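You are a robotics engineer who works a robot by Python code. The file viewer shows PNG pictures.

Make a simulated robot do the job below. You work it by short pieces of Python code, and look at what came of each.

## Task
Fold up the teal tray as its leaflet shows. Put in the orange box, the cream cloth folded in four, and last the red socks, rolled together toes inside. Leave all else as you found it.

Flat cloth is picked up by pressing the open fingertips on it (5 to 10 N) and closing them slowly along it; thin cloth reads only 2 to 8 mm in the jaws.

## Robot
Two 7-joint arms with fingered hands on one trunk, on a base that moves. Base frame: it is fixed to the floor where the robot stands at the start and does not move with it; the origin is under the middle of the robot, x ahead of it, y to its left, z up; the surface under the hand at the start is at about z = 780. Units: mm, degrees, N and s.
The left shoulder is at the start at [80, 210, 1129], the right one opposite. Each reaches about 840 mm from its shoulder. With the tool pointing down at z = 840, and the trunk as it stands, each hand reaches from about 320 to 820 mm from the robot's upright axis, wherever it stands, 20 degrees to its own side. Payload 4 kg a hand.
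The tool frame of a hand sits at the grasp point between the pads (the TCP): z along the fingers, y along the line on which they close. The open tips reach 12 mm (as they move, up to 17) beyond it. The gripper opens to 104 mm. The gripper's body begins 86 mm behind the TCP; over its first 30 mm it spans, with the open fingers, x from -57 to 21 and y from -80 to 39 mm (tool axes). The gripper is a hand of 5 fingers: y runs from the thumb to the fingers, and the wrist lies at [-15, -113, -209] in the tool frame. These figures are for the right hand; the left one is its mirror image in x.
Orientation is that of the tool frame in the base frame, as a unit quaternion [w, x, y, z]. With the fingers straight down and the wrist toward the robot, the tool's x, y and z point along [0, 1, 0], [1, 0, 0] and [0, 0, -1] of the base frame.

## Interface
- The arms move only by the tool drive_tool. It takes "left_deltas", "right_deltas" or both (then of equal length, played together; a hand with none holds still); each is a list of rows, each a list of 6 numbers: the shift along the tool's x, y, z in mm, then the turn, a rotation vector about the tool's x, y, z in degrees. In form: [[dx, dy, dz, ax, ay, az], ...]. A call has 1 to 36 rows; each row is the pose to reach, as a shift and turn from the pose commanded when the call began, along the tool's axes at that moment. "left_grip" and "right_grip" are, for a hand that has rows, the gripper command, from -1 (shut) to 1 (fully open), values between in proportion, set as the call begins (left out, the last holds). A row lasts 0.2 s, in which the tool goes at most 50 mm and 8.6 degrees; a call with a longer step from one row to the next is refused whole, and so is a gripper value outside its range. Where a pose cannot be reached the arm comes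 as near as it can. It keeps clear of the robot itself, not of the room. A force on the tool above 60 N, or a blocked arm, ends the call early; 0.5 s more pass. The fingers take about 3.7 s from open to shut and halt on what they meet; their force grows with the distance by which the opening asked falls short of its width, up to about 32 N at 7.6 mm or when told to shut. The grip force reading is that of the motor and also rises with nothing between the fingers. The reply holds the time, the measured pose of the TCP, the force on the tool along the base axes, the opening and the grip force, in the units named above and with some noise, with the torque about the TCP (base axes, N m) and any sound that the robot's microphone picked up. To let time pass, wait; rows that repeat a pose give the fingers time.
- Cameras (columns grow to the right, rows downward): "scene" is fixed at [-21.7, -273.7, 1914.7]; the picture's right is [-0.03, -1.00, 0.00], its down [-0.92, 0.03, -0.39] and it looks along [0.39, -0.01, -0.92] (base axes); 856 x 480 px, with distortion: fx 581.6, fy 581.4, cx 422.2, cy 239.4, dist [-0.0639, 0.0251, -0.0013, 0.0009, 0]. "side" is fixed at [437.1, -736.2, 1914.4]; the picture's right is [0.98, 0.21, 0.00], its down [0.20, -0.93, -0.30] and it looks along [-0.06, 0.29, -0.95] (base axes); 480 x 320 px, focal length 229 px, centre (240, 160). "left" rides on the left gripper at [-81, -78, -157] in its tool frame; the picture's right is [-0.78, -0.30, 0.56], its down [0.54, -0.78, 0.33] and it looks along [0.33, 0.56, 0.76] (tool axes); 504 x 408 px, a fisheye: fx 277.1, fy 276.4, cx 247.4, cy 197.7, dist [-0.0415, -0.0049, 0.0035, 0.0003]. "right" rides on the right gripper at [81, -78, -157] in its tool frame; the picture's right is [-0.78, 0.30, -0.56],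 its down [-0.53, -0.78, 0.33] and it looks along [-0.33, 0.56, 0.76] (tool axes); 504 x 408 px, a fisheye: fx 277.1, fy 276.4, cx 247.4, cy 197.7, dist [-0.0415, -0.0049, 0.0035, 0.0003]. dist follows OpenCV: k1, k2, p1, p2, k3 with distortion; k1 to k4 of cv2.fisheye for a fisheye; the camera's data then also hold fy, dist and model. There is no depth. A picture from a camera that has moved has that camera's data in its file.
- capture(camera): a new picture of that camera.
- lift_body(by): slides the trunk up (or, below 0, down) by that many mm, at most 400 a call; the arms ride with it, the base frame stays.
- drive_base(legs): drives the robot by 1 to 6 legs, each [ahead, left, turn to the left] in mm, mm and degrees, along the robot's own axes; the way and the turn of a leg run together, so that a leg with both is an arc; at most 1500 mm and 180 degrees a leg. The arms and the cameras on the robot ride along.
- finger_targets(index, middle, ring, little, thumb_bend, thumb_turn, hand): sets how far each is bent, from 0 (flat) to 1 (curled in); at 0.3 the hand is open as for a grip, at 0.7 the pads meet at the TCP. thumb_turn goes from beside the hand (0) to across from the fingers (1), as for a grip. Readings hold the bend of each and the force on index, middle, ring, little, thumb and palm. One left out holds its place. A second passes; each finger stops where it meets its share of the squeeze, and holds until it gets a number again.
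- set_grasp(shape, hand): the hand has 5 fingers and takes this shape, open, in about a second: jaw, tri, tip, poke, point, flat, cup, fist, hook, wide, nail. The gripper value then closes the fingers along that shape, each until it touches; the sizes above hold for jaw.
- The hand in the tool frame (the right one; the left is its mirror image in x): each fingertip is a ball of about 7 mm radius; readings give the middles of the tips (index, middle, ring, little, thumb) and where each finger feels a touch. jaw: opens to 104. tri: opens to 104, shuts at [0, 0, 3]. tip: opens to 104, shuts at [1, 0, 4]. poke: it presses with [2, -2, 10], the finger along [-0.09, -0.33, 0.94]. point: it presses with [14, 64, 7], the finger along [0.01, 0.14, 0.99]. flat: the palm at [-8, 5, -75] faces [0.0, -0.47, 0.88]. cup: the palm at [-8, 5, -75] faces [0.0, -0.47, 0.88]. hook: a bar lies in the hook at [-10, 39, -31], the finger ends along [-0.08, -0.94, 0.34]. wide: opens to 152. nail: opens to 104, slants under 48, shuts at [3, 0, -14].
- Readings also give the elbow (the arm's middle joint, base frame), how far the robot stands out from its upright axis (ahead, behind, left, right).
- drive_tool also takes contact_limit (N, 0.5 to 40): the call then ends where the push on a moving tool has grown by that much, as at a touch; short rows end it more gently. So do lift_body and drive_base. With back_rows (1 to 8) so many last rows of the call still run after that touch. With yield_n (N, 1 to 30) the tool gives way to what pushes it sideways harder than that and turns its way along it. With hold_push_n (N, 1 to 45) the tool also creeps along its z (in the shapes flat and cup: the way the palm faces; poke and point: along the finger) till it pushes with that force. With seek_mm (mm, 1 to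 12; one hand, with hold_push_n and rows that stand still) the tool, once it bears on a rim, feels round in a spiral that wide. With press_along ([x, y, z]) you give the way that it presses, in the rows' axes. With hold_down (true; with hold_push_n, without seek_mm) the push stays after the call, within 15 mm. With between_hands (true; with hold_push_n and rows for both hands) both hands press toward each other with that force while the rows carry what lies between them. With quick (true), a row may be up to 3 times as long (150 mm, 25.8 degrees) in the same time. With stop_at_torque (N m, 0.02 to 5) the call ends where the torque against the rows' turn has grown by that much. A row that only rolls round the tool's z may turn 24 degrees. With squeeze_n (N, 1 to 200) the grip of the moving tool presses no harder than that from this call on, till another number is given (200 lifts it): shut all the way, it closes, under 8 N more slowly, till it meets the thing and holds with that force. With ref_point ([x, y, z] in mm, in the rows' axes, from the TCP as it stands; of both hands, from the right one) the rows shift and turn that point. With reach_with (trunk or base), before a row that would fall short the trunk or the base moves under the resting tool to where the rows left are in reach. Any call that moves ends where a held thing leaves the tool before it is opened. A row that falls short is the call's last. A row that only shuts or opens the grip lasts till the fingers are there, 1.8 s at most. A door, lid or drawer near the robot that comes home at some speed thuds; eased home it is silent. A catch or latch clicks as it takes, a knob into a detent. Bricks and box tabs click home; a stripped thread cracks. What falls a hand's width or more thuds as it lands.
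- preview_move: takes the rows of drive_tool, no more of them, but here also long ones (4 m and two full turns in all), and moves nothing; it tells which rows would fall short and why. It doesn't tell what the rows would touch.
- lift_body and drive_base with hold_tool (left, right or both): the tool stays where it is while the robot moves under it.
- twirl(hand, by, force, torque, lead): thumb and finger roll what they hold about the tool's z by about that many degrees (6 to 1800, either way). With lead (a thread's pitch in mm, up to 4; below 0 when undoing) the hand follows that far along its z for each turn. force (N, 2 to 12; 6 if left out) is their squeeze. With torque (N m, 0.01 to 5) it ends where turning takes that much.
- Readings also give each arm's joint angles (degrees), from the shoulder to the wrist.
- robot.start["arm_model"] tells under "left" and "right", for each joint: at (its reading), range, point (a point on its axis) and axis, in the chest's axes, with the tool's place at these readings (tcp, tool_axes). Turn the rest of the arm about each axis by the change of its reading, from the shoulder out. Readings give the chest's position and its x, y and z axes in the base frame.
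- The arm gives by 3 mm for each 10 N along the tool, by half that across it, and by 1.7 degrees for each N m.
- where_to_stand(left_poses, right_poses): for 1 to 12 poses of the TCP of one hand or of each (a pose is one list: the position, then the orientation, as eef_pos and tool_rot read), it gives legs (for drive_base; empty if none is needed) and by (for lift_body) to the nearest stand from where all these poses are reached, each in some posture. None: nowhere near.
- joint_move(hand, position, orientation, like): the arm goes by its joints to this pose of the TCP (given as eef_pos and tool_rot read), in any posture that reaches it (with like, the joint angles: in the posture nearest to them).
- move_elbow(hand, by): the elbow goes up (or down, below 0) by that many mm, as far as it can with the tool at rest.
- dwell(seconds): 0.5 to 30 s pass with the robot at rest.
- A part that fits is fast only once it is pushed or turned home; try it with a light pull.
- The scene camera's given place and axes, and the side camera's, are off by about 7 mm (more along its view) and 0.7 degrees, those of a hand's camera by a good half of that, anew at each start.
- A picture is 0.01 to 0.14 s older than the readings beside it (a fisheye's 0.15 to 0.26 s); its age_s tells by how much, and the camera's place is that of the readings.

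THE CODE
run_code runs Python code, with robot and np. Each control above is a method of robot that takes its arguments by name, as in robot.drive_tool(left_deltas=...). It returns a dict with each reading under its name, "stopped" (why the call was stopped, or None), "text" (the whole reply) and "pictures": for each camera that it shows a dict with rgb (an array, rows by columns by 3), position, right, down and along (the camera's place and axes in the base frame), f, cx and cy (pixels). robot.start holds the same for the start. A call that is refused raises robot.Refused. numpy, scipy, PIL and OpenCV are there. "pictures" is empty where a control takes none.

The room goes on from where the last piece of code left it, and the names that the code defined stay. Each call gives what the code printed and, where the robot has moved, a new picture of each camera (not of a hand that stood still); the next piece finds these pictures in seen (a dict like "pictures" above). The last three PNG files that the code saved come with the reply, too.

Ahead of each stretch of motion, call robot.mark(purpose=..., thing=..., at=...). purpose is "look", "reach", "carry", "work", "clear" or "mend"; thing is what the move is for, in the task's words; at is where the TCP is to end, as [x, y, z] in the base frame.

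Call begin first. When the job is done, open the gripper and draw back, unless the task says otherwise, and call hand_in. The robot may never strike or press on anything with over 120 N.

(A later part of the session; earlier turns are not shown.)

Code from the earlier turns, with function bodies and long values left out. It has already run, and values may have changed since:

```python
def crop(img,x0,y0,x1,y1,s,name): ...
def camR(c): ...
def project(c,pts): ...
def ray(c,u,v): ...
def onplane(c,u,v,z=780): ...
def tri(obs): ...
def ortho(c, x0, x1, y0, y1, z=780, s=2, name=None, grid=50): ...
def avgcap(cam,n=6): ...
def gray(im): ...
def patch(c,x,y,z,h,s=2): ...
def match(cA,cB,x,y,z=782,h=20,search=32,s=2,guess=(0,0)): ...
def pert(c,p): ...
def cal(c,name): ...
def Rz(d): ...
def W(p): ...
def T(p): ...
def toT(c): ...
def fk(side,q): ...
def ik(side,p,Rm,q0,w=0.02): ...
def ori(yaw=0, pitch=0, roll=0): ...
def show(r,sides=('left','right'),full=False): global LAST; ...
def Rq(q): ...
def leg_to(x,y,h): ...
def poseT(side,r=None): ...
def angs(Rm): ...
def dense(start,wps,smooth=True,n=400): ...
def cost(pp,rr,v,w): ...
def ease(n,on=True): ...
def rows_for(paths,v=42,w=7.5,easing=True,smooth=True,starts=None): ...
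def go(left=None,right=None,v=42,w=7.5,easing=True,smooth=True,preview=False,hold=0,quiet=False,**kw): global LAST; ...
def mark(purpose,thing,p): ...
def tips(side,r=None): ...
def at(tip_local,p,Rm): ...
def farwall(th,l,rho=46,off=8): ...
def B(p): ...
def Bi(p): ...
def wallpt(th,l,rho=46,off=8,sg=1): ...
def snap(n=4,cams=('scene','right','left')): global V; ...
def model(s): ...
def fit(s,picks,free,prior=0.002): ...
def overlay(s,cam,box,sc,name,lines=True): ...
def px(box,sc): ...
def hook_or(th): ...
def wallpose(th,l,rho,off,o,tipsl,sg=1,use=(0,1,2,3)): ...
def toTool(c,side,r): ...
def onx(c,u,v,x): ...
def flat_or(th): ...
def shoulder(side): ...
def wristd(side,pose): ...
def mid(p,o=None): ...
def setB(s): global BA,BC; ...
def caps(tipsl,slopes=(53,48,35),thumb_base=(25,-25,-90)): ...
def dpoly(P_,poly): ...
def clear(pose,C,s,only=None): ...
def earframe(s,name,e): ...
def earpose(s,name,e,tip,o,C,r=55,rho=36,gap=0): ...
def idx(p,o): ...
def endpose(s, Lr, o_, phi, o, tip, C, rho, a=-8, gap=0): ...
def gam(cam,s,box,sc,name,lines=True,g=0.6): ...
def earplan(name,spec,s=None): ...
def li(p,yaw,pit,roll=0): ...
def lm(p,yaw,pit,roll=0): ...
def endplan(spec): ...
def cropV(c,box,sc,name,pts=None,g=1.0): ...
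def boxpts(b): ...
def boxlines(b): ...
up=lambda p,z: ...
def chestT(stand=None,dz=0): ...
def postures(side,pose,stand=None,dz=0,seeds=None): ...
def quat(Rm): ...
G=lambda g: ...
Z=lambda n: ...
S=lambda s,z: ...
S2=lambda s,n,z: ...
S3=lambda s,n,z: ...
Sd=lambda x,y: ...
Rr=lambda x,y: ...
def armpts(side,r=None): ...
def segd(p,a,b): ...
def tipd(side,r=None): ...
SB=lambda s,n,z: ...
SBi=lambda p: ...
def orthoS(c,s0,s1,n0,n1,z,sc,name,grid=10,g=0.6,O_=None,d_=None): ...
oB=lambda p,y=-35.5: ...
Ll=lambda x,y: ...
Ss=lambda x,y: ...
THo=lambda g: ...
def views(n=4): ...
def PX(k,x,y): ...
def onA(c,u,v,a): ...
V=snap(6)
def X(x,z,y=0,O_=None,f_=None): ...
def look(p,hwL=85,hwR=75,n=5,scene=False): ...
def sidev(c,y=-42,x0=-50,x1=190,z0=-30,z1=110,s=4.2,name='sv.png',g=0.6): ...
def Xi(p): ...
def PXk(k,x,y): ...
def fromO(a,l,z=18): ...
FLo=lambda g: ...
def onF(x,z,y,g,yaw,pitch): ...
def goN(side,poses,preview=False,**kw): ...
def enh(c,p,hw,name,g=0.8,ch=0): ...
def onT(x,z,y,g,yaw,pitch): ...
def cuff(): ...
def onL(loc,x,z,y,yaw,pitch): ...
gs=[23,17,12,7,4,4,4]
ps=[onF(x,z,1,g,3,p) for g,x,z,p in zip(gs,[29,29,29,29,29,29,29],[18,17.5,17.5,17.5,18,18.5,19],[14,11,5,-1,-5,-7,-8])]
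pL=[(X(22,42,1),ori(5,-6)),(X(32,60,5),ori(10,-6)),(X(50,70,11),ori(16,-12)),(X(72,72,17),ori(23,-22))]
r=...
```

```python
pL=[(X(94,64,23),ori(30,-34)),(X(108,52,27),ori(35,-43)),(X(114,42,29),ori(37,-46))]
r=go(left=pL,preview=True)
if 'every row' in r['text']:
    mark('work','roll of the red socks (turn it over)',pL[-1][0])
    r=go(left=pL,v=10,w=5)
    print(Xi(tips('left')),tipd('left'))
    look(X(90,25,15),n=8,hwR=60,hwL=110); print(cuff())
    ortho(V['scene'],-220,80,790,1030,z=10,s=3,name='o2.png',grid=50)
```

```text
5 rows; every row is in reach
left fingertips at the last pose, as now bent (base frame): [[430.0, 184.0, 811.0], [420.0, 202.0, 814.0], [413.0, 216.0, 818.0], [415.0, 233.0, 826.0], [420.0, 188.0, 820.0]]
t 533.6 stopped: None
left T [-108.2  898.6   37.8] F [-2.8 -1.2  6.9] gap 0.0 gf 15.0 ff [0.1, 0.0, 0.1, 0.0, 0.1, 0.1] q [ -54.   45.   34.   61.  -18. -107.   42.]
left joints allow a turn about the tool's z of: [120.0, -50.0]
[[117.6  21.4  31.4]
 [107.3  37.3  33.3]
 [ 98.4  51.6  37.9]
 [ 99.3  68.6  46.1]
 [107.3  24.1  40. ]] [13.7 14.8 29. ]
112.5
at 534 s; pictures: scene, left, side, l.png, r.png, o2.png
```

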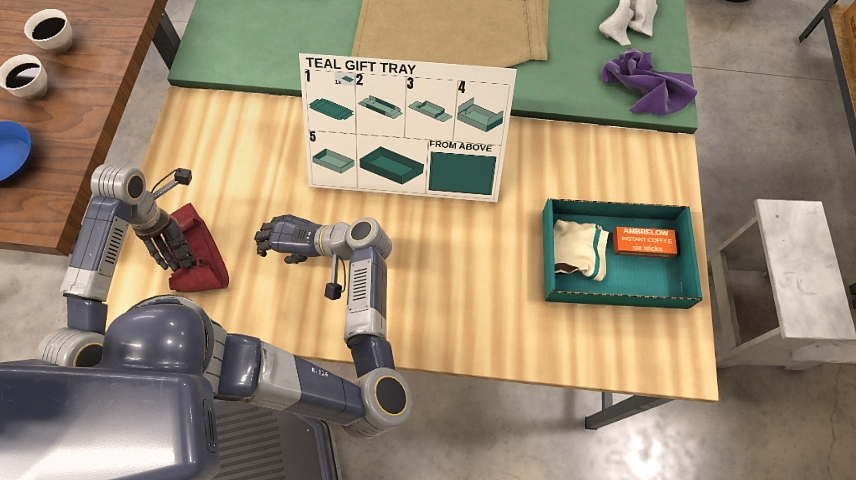

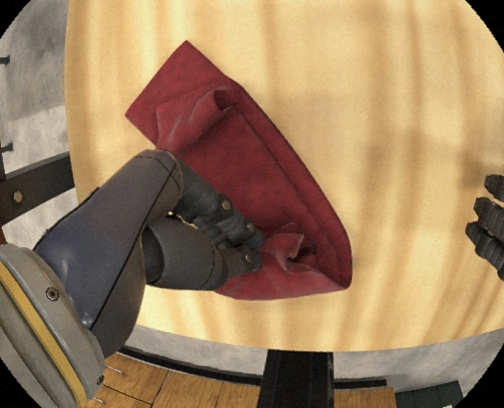

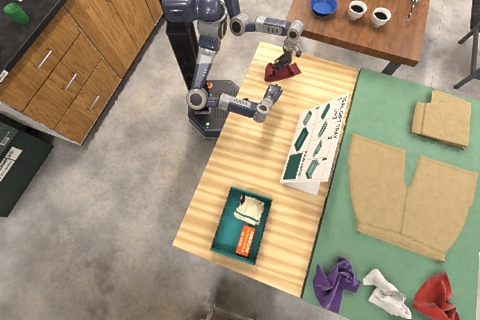

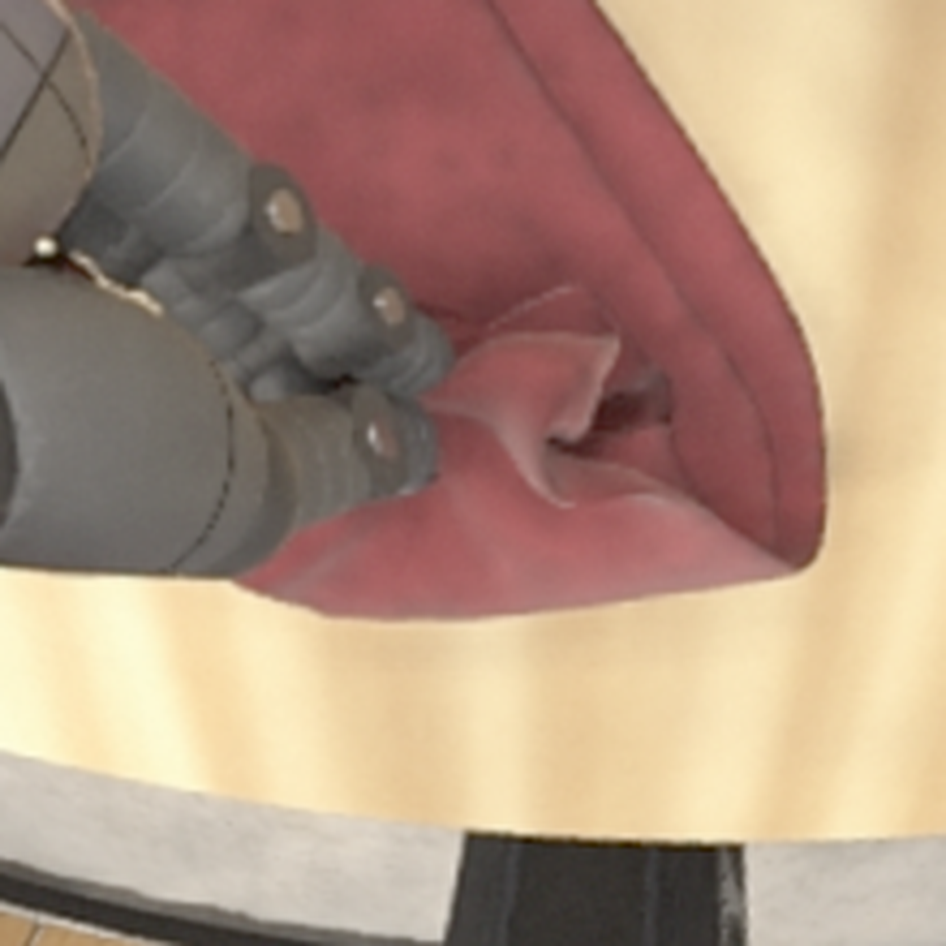

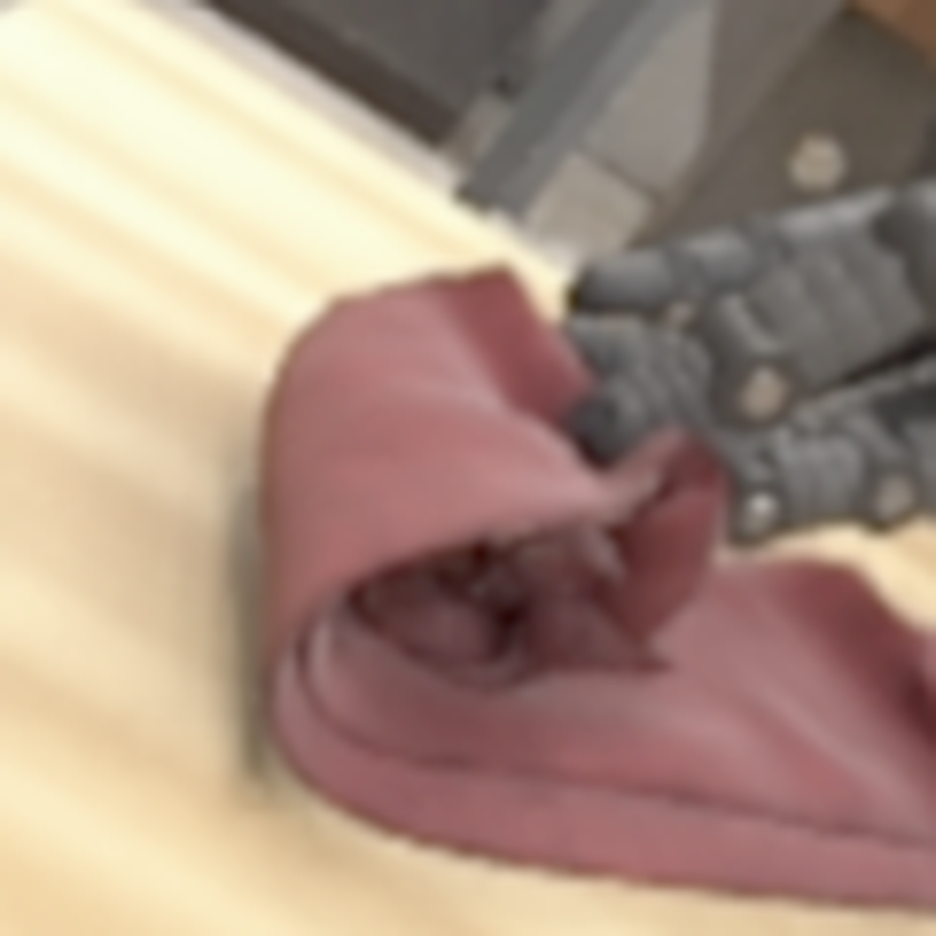

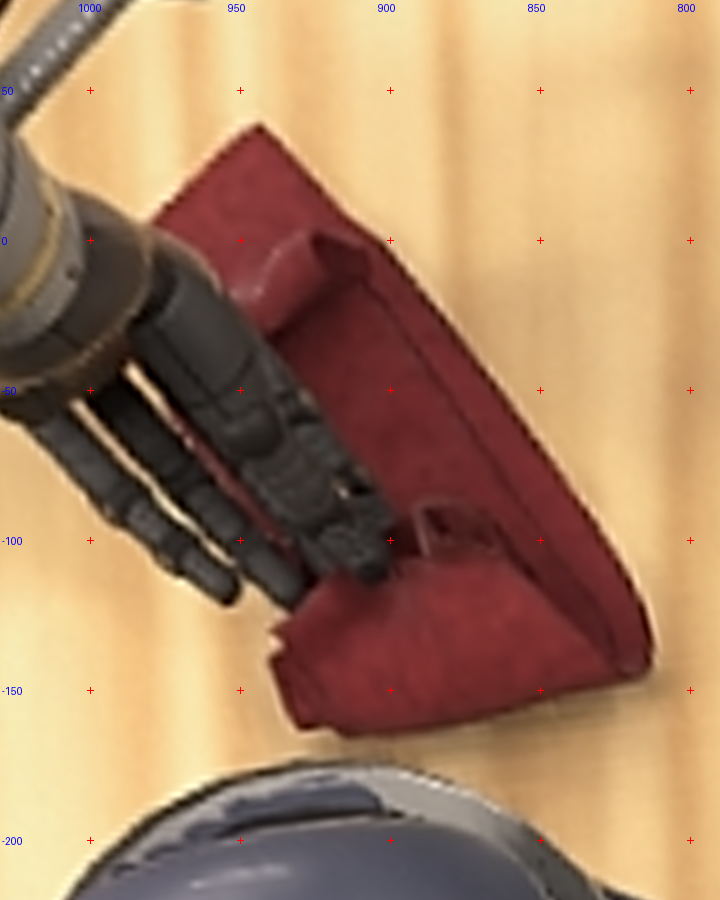

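```python
import inspect
V=snap(4)
from PIL import Image
Image.fromarray(V['scene']['rgb'].astype('uint8')).save('s.png')
Image.fromarray(V['left']['rgb'].astype('uint8')).resize((1008,816)).save('l.png')
Image.fromarray(V['right']['rgb'].astype('uint8')).resize((1008,816)).save('r.png')
```

```text
at 534 s; pictures: s.png, l.png, r.png
```

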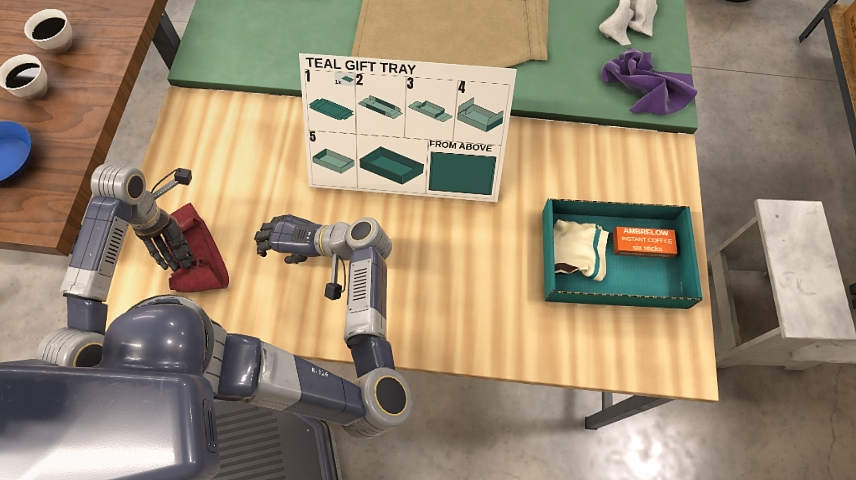

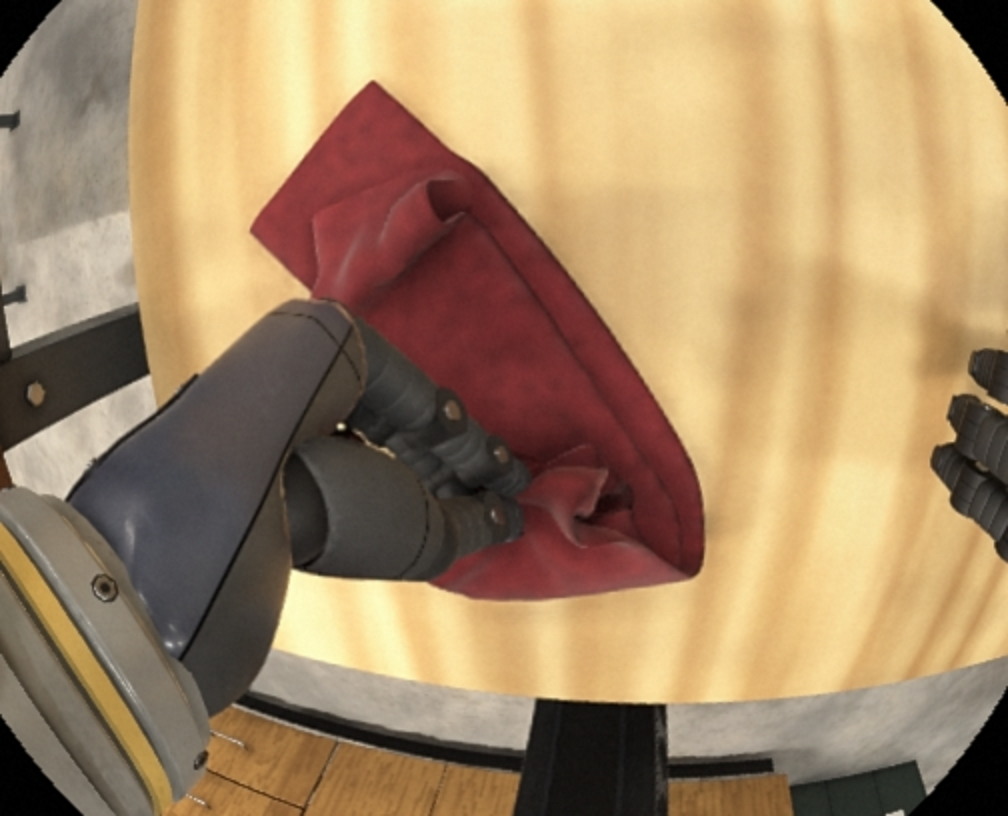

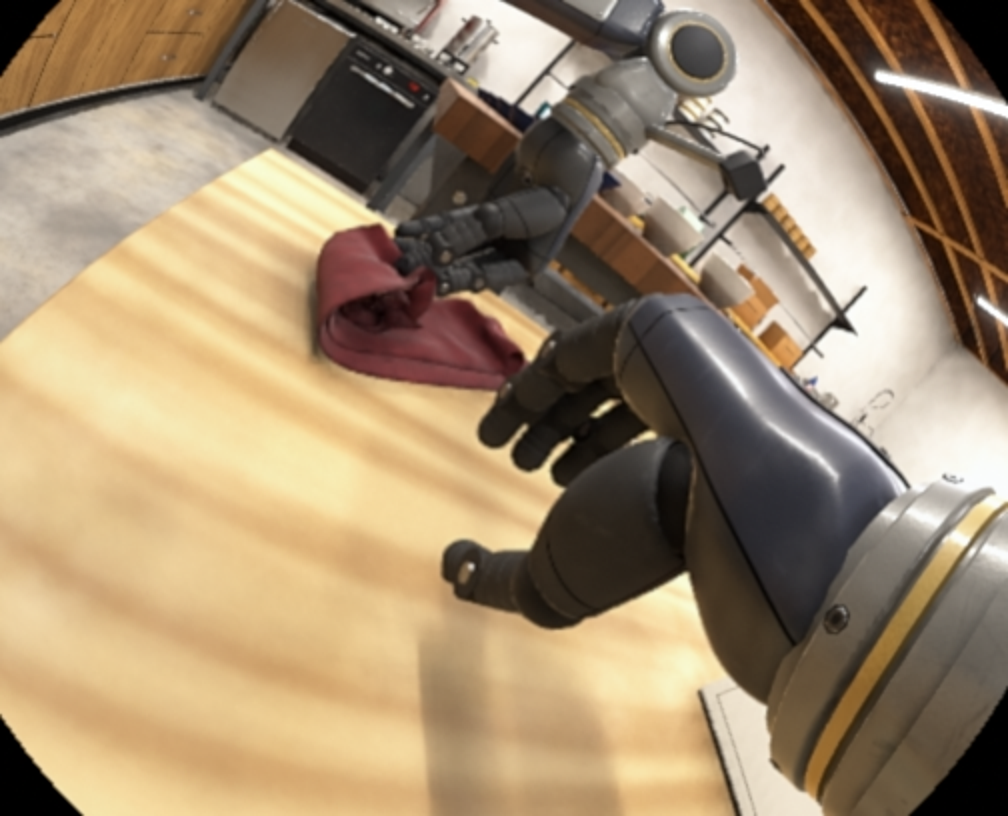

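```python
O=np.array([-157.,872.]); fd=30
look((-115,880,20),hwL=120,hwR=70,n=6,scene=True)
print(tips('left')); print(Xi(np.array(tips('left'))))
print(poseT('left')[0], angs(poseT('left')[1]) if True else '')
```

```text
[[-104.16483752  891.59725377   31.37656577]
 [-115.5286399   906.67608883   33.33430143]
 [-125.4580612   920.29846437   37.88265027]
 [-125.7487738   937.36309658   46.06640332]
 [-114.63803535  893.50309822   40.03796775]]
[[55.6 -9.4 31.4]
 [53.3  9.3 33.3]
 [51.5 26.1 37.9]
 [59.7 41.  46.1]
 [47.4 -2.6 40. ]]
[-108.19606345  898.61998189   37.8       ] [ 37.5108771  -46.31303428   0.8290977 ]
at 534 s; pictures: l.png, r.png, s.png
```

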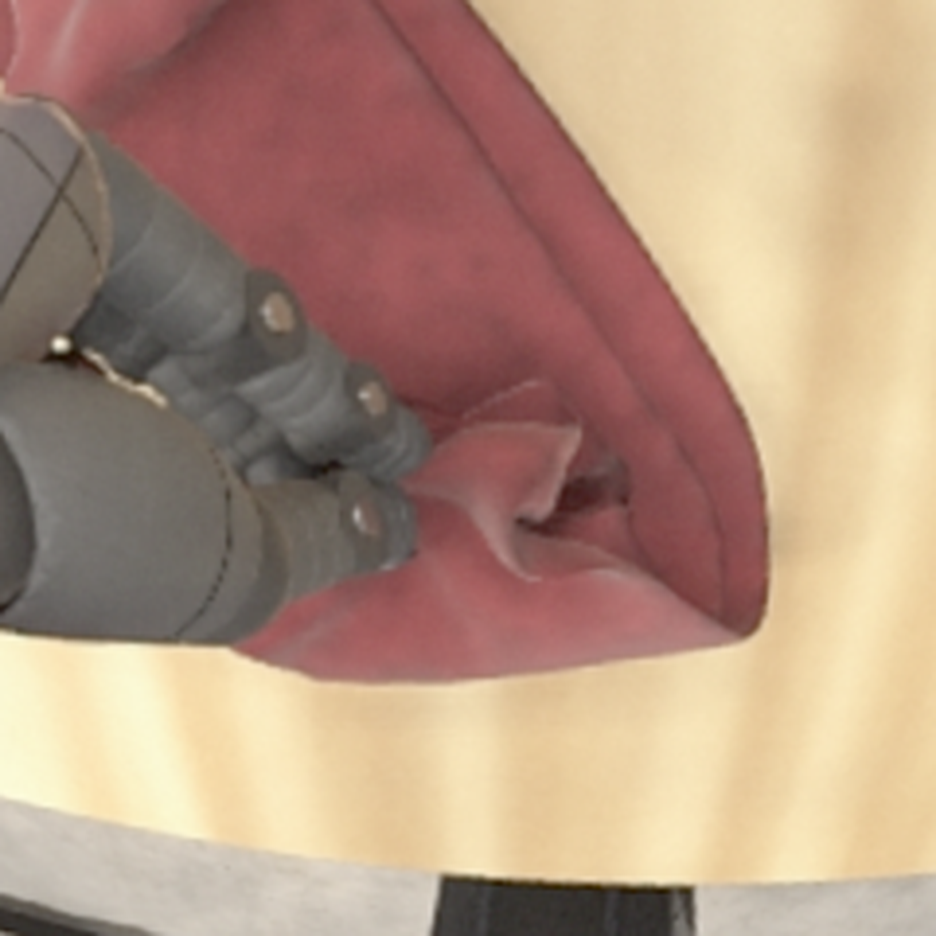

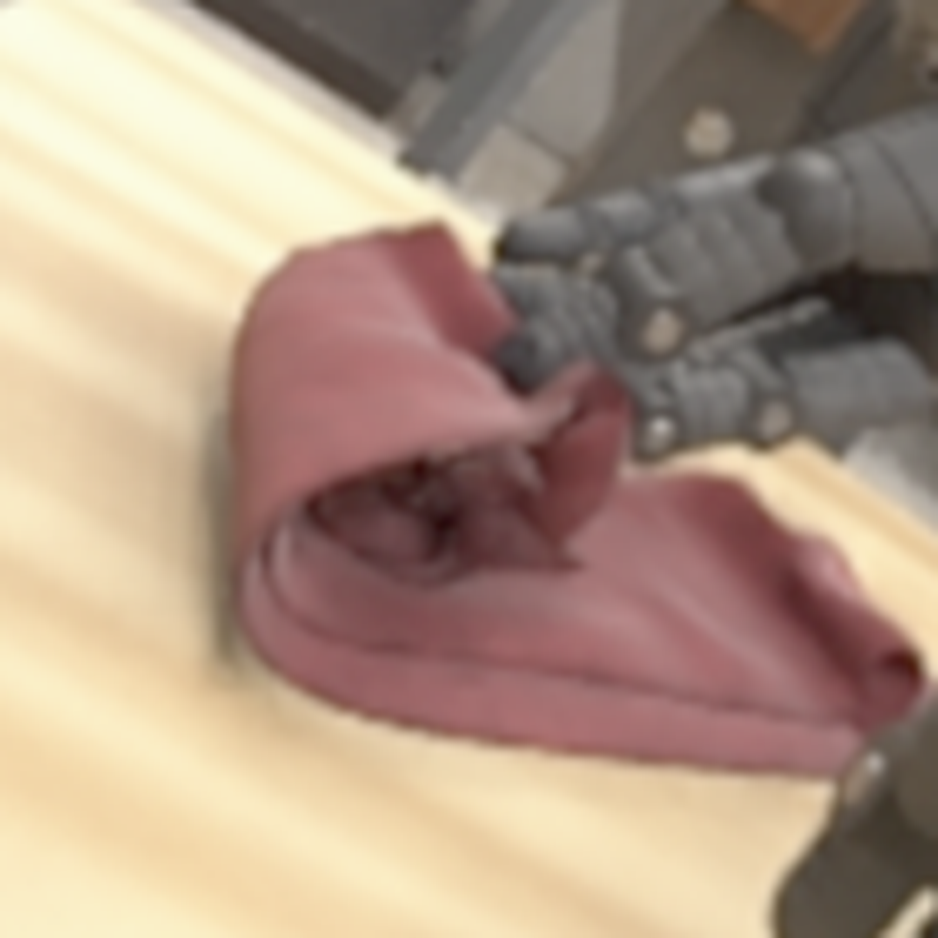

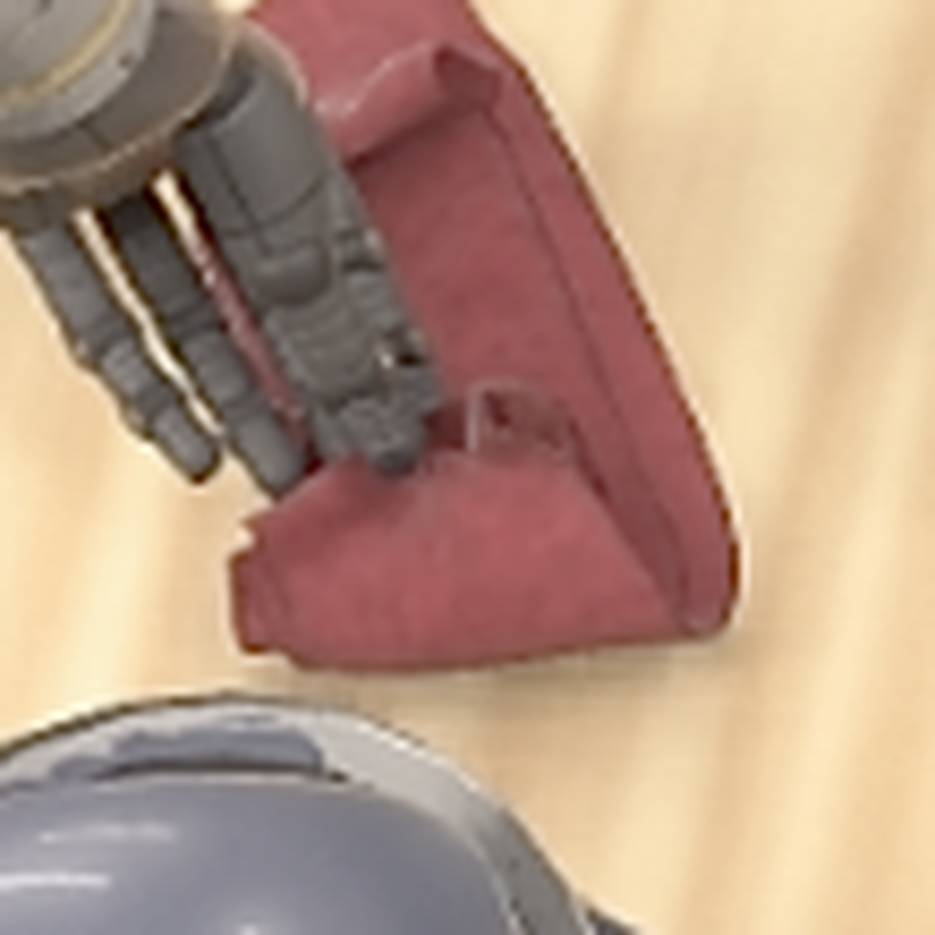

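```python
p0,R0=poseT('left')
mark('clear','red socks',(-112,892,85))
p1=p0+np.array([4,3,3.]); 
r=goN('left',[(p0+np.array([0,0,3.8]),R0),(p1+np.array([0,0,3.8]),R0),(p1+np.array([2,1.5,6]),R0)],left_grip=G(22))
p2=p1+np.array([12,9,26.])
r=go(left=[(p2,ori(36,-38)),(np.array([-108,890,92.]),ori(30,-10)),(np.array([-135,878,85.]),ori(25,10))],left_grip=G(27))
look((-125,875,15),hwL=120,hwR=70,n=6,scene=True)
```

```text
t 534.7 stopped: None
left T [-102.5  902.8   42.6] F [-2.  -3.6  4.7] gap 22.8 gf 0.1 ff [0.1, 0.0, 0.0, 0.1, 0.0, 0.0] q [ -52.   47.   34.   59.  -19. -107.   42.]
left joints allow a turn about the tool's z of: [120.0, -50.0]
t 537.4 stopped: None
left T [-135.5  877.    80.9] F [0.6 2.  2.9] gap 27.6 gf 0.0 ff [0.1, 0.1, 0.1, 0.0, 0.1, 0.0] q [-76.  20.  11.  93. -47. -92.  59.]
left joints allow a turn about the tool's z of: [260.0, -130.0]
at 537 s; pictures: scene, left, side, l.png, r.png, s.png
```

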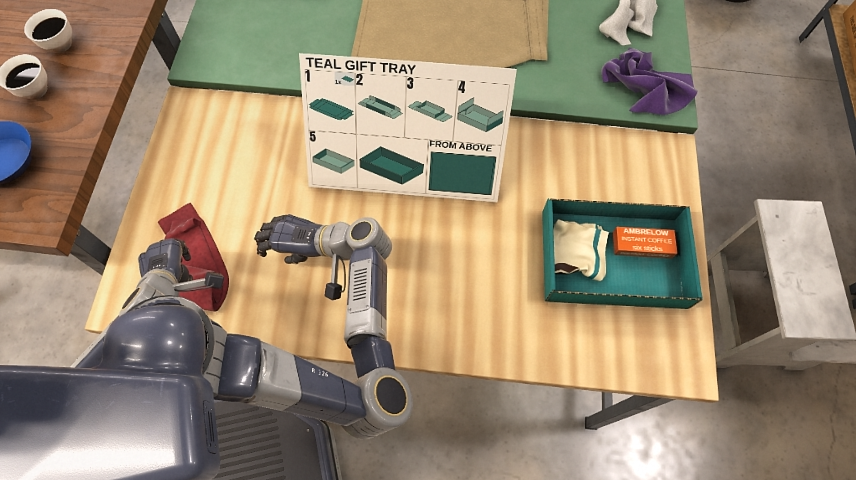

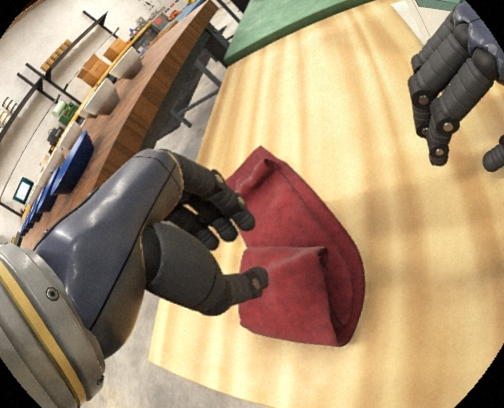

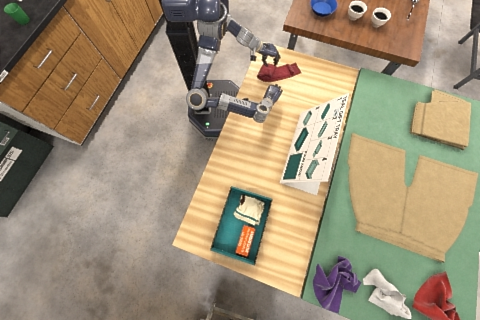

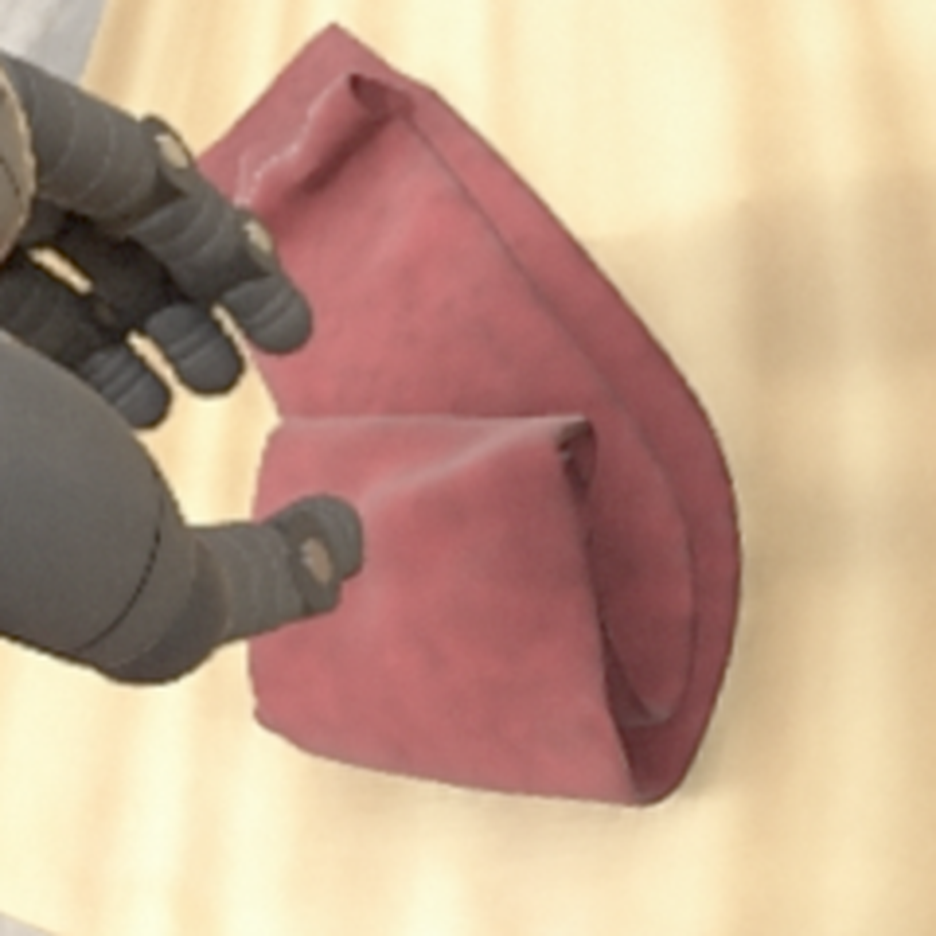

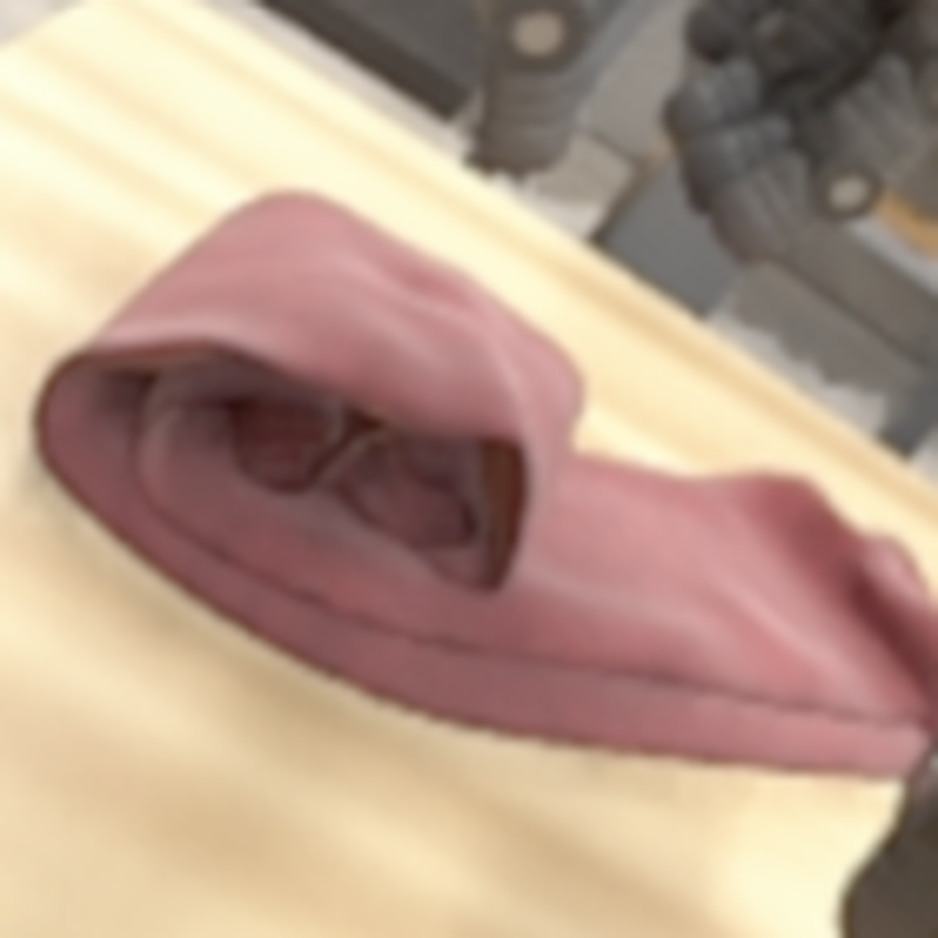

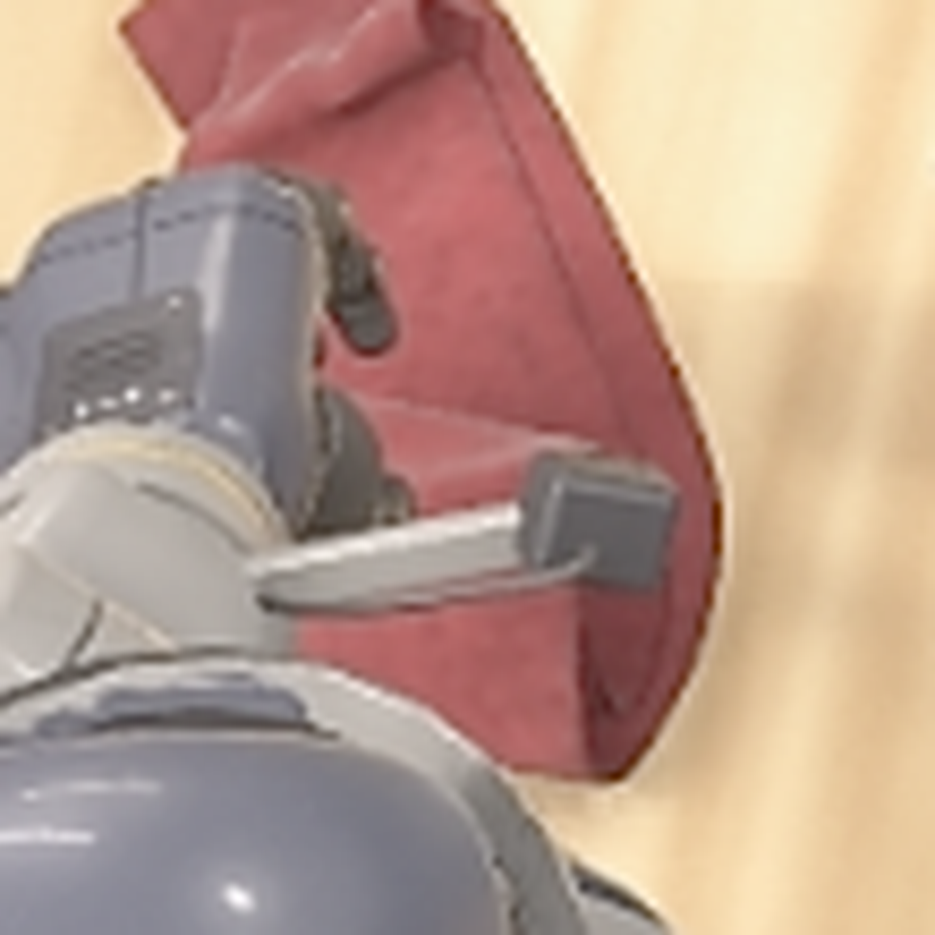

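```python
def t2(pl,pr):
    return tri([(V['left'],PXk('left',*pl)),(V['right'],PXk('right',*pr))])
try:
    for nm,pl,pr in (('front top R',(585,420),(520,445)),('rear R',(650,800),(42,420)),('A rear',(650,722),(142,440)),('ridge',(360,80),(905,560))):
        print(nm,t2(pl,pr))
except Exception as e: print(e)
ortho(V['left'],-220,70,770,1030,15,3.4,'o.png',20)
```

```text
not enough values to unpack (expected 3, got 2)
at 537 s; pictures: o.png
```

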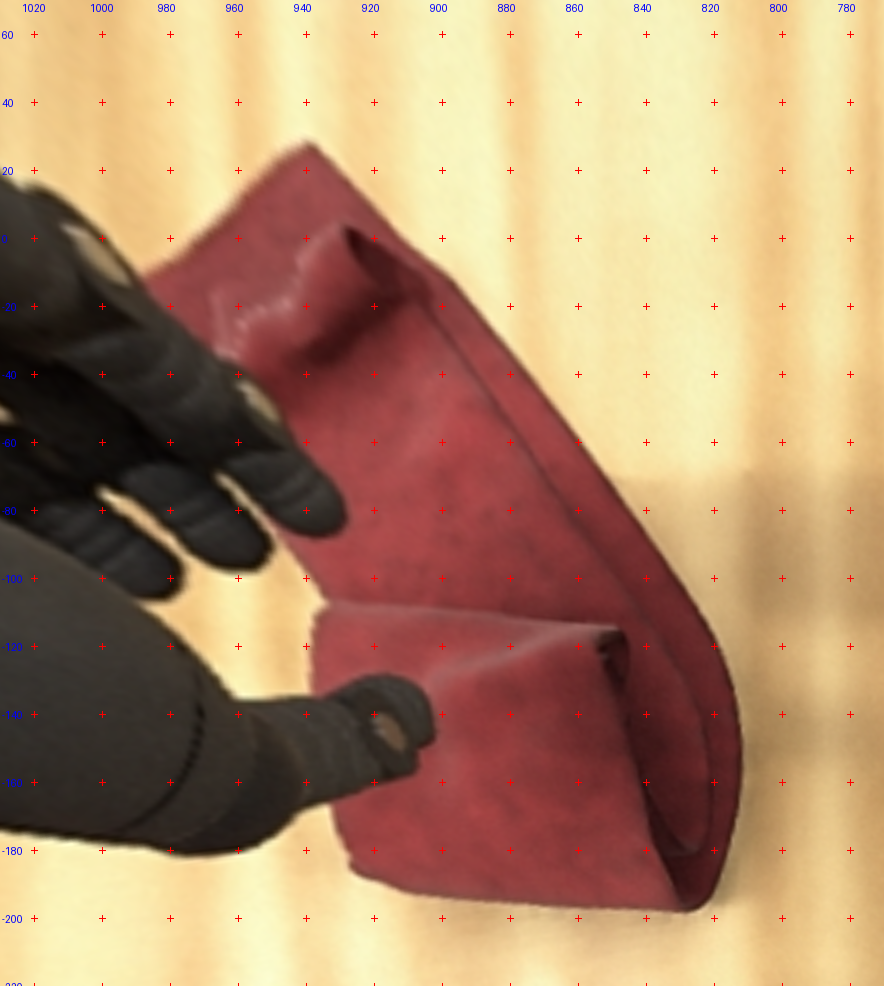

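```python
for nm,pl,pr in (('front top R',(585,420),(520,445)),('rear R',(650,800),(42,420)),('A rear',(650,722),(142,440)),('ridge',(360,80),(905,560))):
    print(nm,tri([PXk('left',*pl),PXk('right',*pr)]))
snap(14)
O=np.array([-200.,880.]); fd=0
sidev(V['right'],y=-35,x0=-30,x1=130,z0=-25,z1=70,s=6.5,name='sv.png',g=0.5)
enh(V['right'],(-150,845,14),42,'e.png')
```

```text
front top R (array([-126.72427463,  836.26137533,   41.60343984]), [1.4124283826040962, 1.412428382604145])
rear R (array([-195.82542989,  830.42386202,    4.74565946]), [1.1813308251663772, 1.181330825166354])
A rear (array([-179.71786111,  830.14375258,   11.02988532]), [0.9288862747217499, 0.9288862747217986])
ridge (array([-37.94408976, 897.18640046,  43.88963599]), [7.799784501675293, 7.799784501675356])
at 537 s; pictures: sv.png, e.png
```

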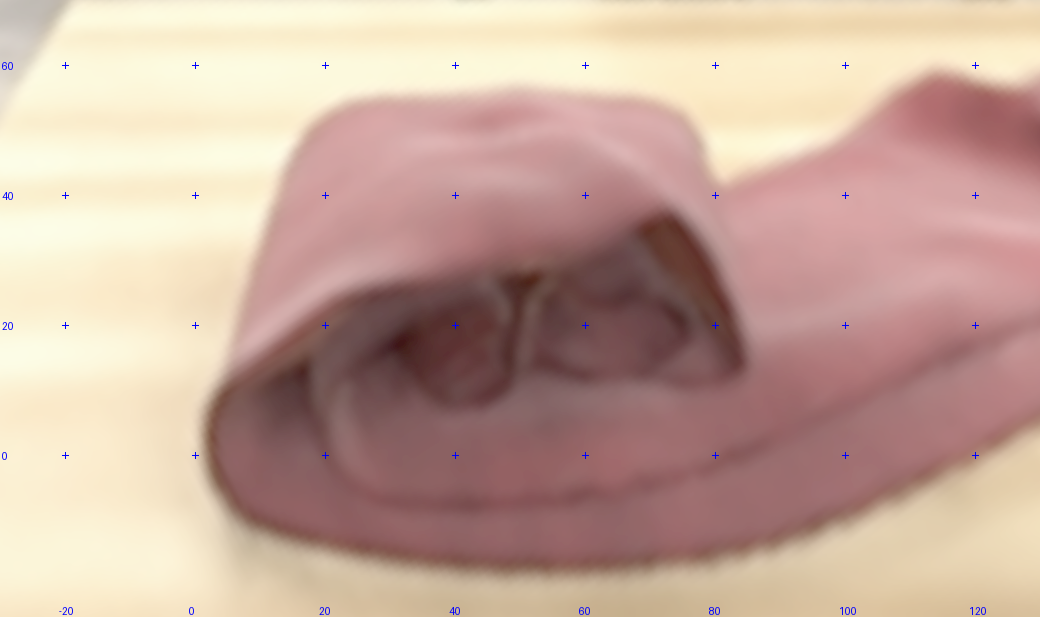

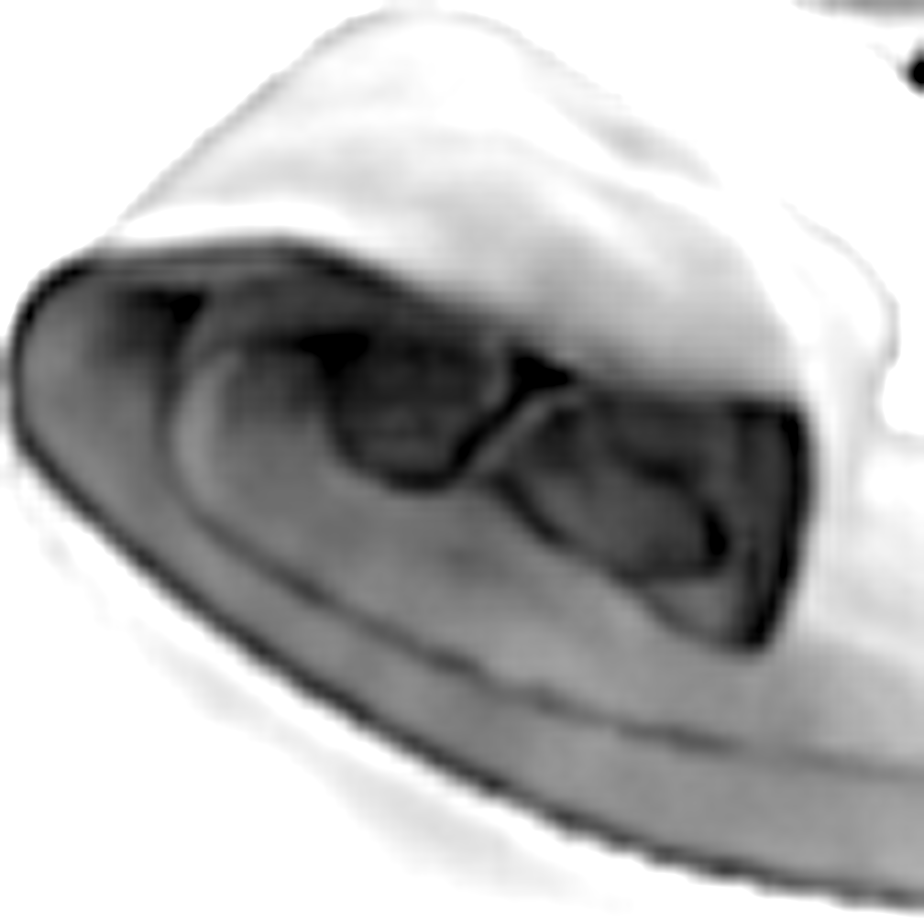

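```python
O=np.array([-28.,940.]); fd=42
mark('mend','red socks',X(0,20,-4))
r=go(left=[(X(-60,80,0),ori(34,6)),(X(-4,58,-4),ori(42,3))],left_grip=G(38))
look(X(0,15,0),hwL=95,hwR=60,n=8,scene=True)
print(Xi(tips('left')))
```

```text
t 538.9 stopped: None
left T [-28.9 933.8  53.3] F [-0.5 -1.   2.8] gap 37.0 gf 0.1 ff [0.0, 0.1, 0.0, 0.0, 0.0, 0.0] q [-61.  37.  17.  68. -47. -87.  63.]
left joints allow a turn about the tool's z of: [180.0, -70.0]
[[ 21.2 -10.1  49.9]
 [ 21.5   6.3  50.7]
 [ 22.6  22.2  54.1]
 [ 22.3  39.1  67.2]
 [-31.5  -3.9  48.7]]
at 539 s; pictures: scene, left, side, l.png, r.png, s.png
```

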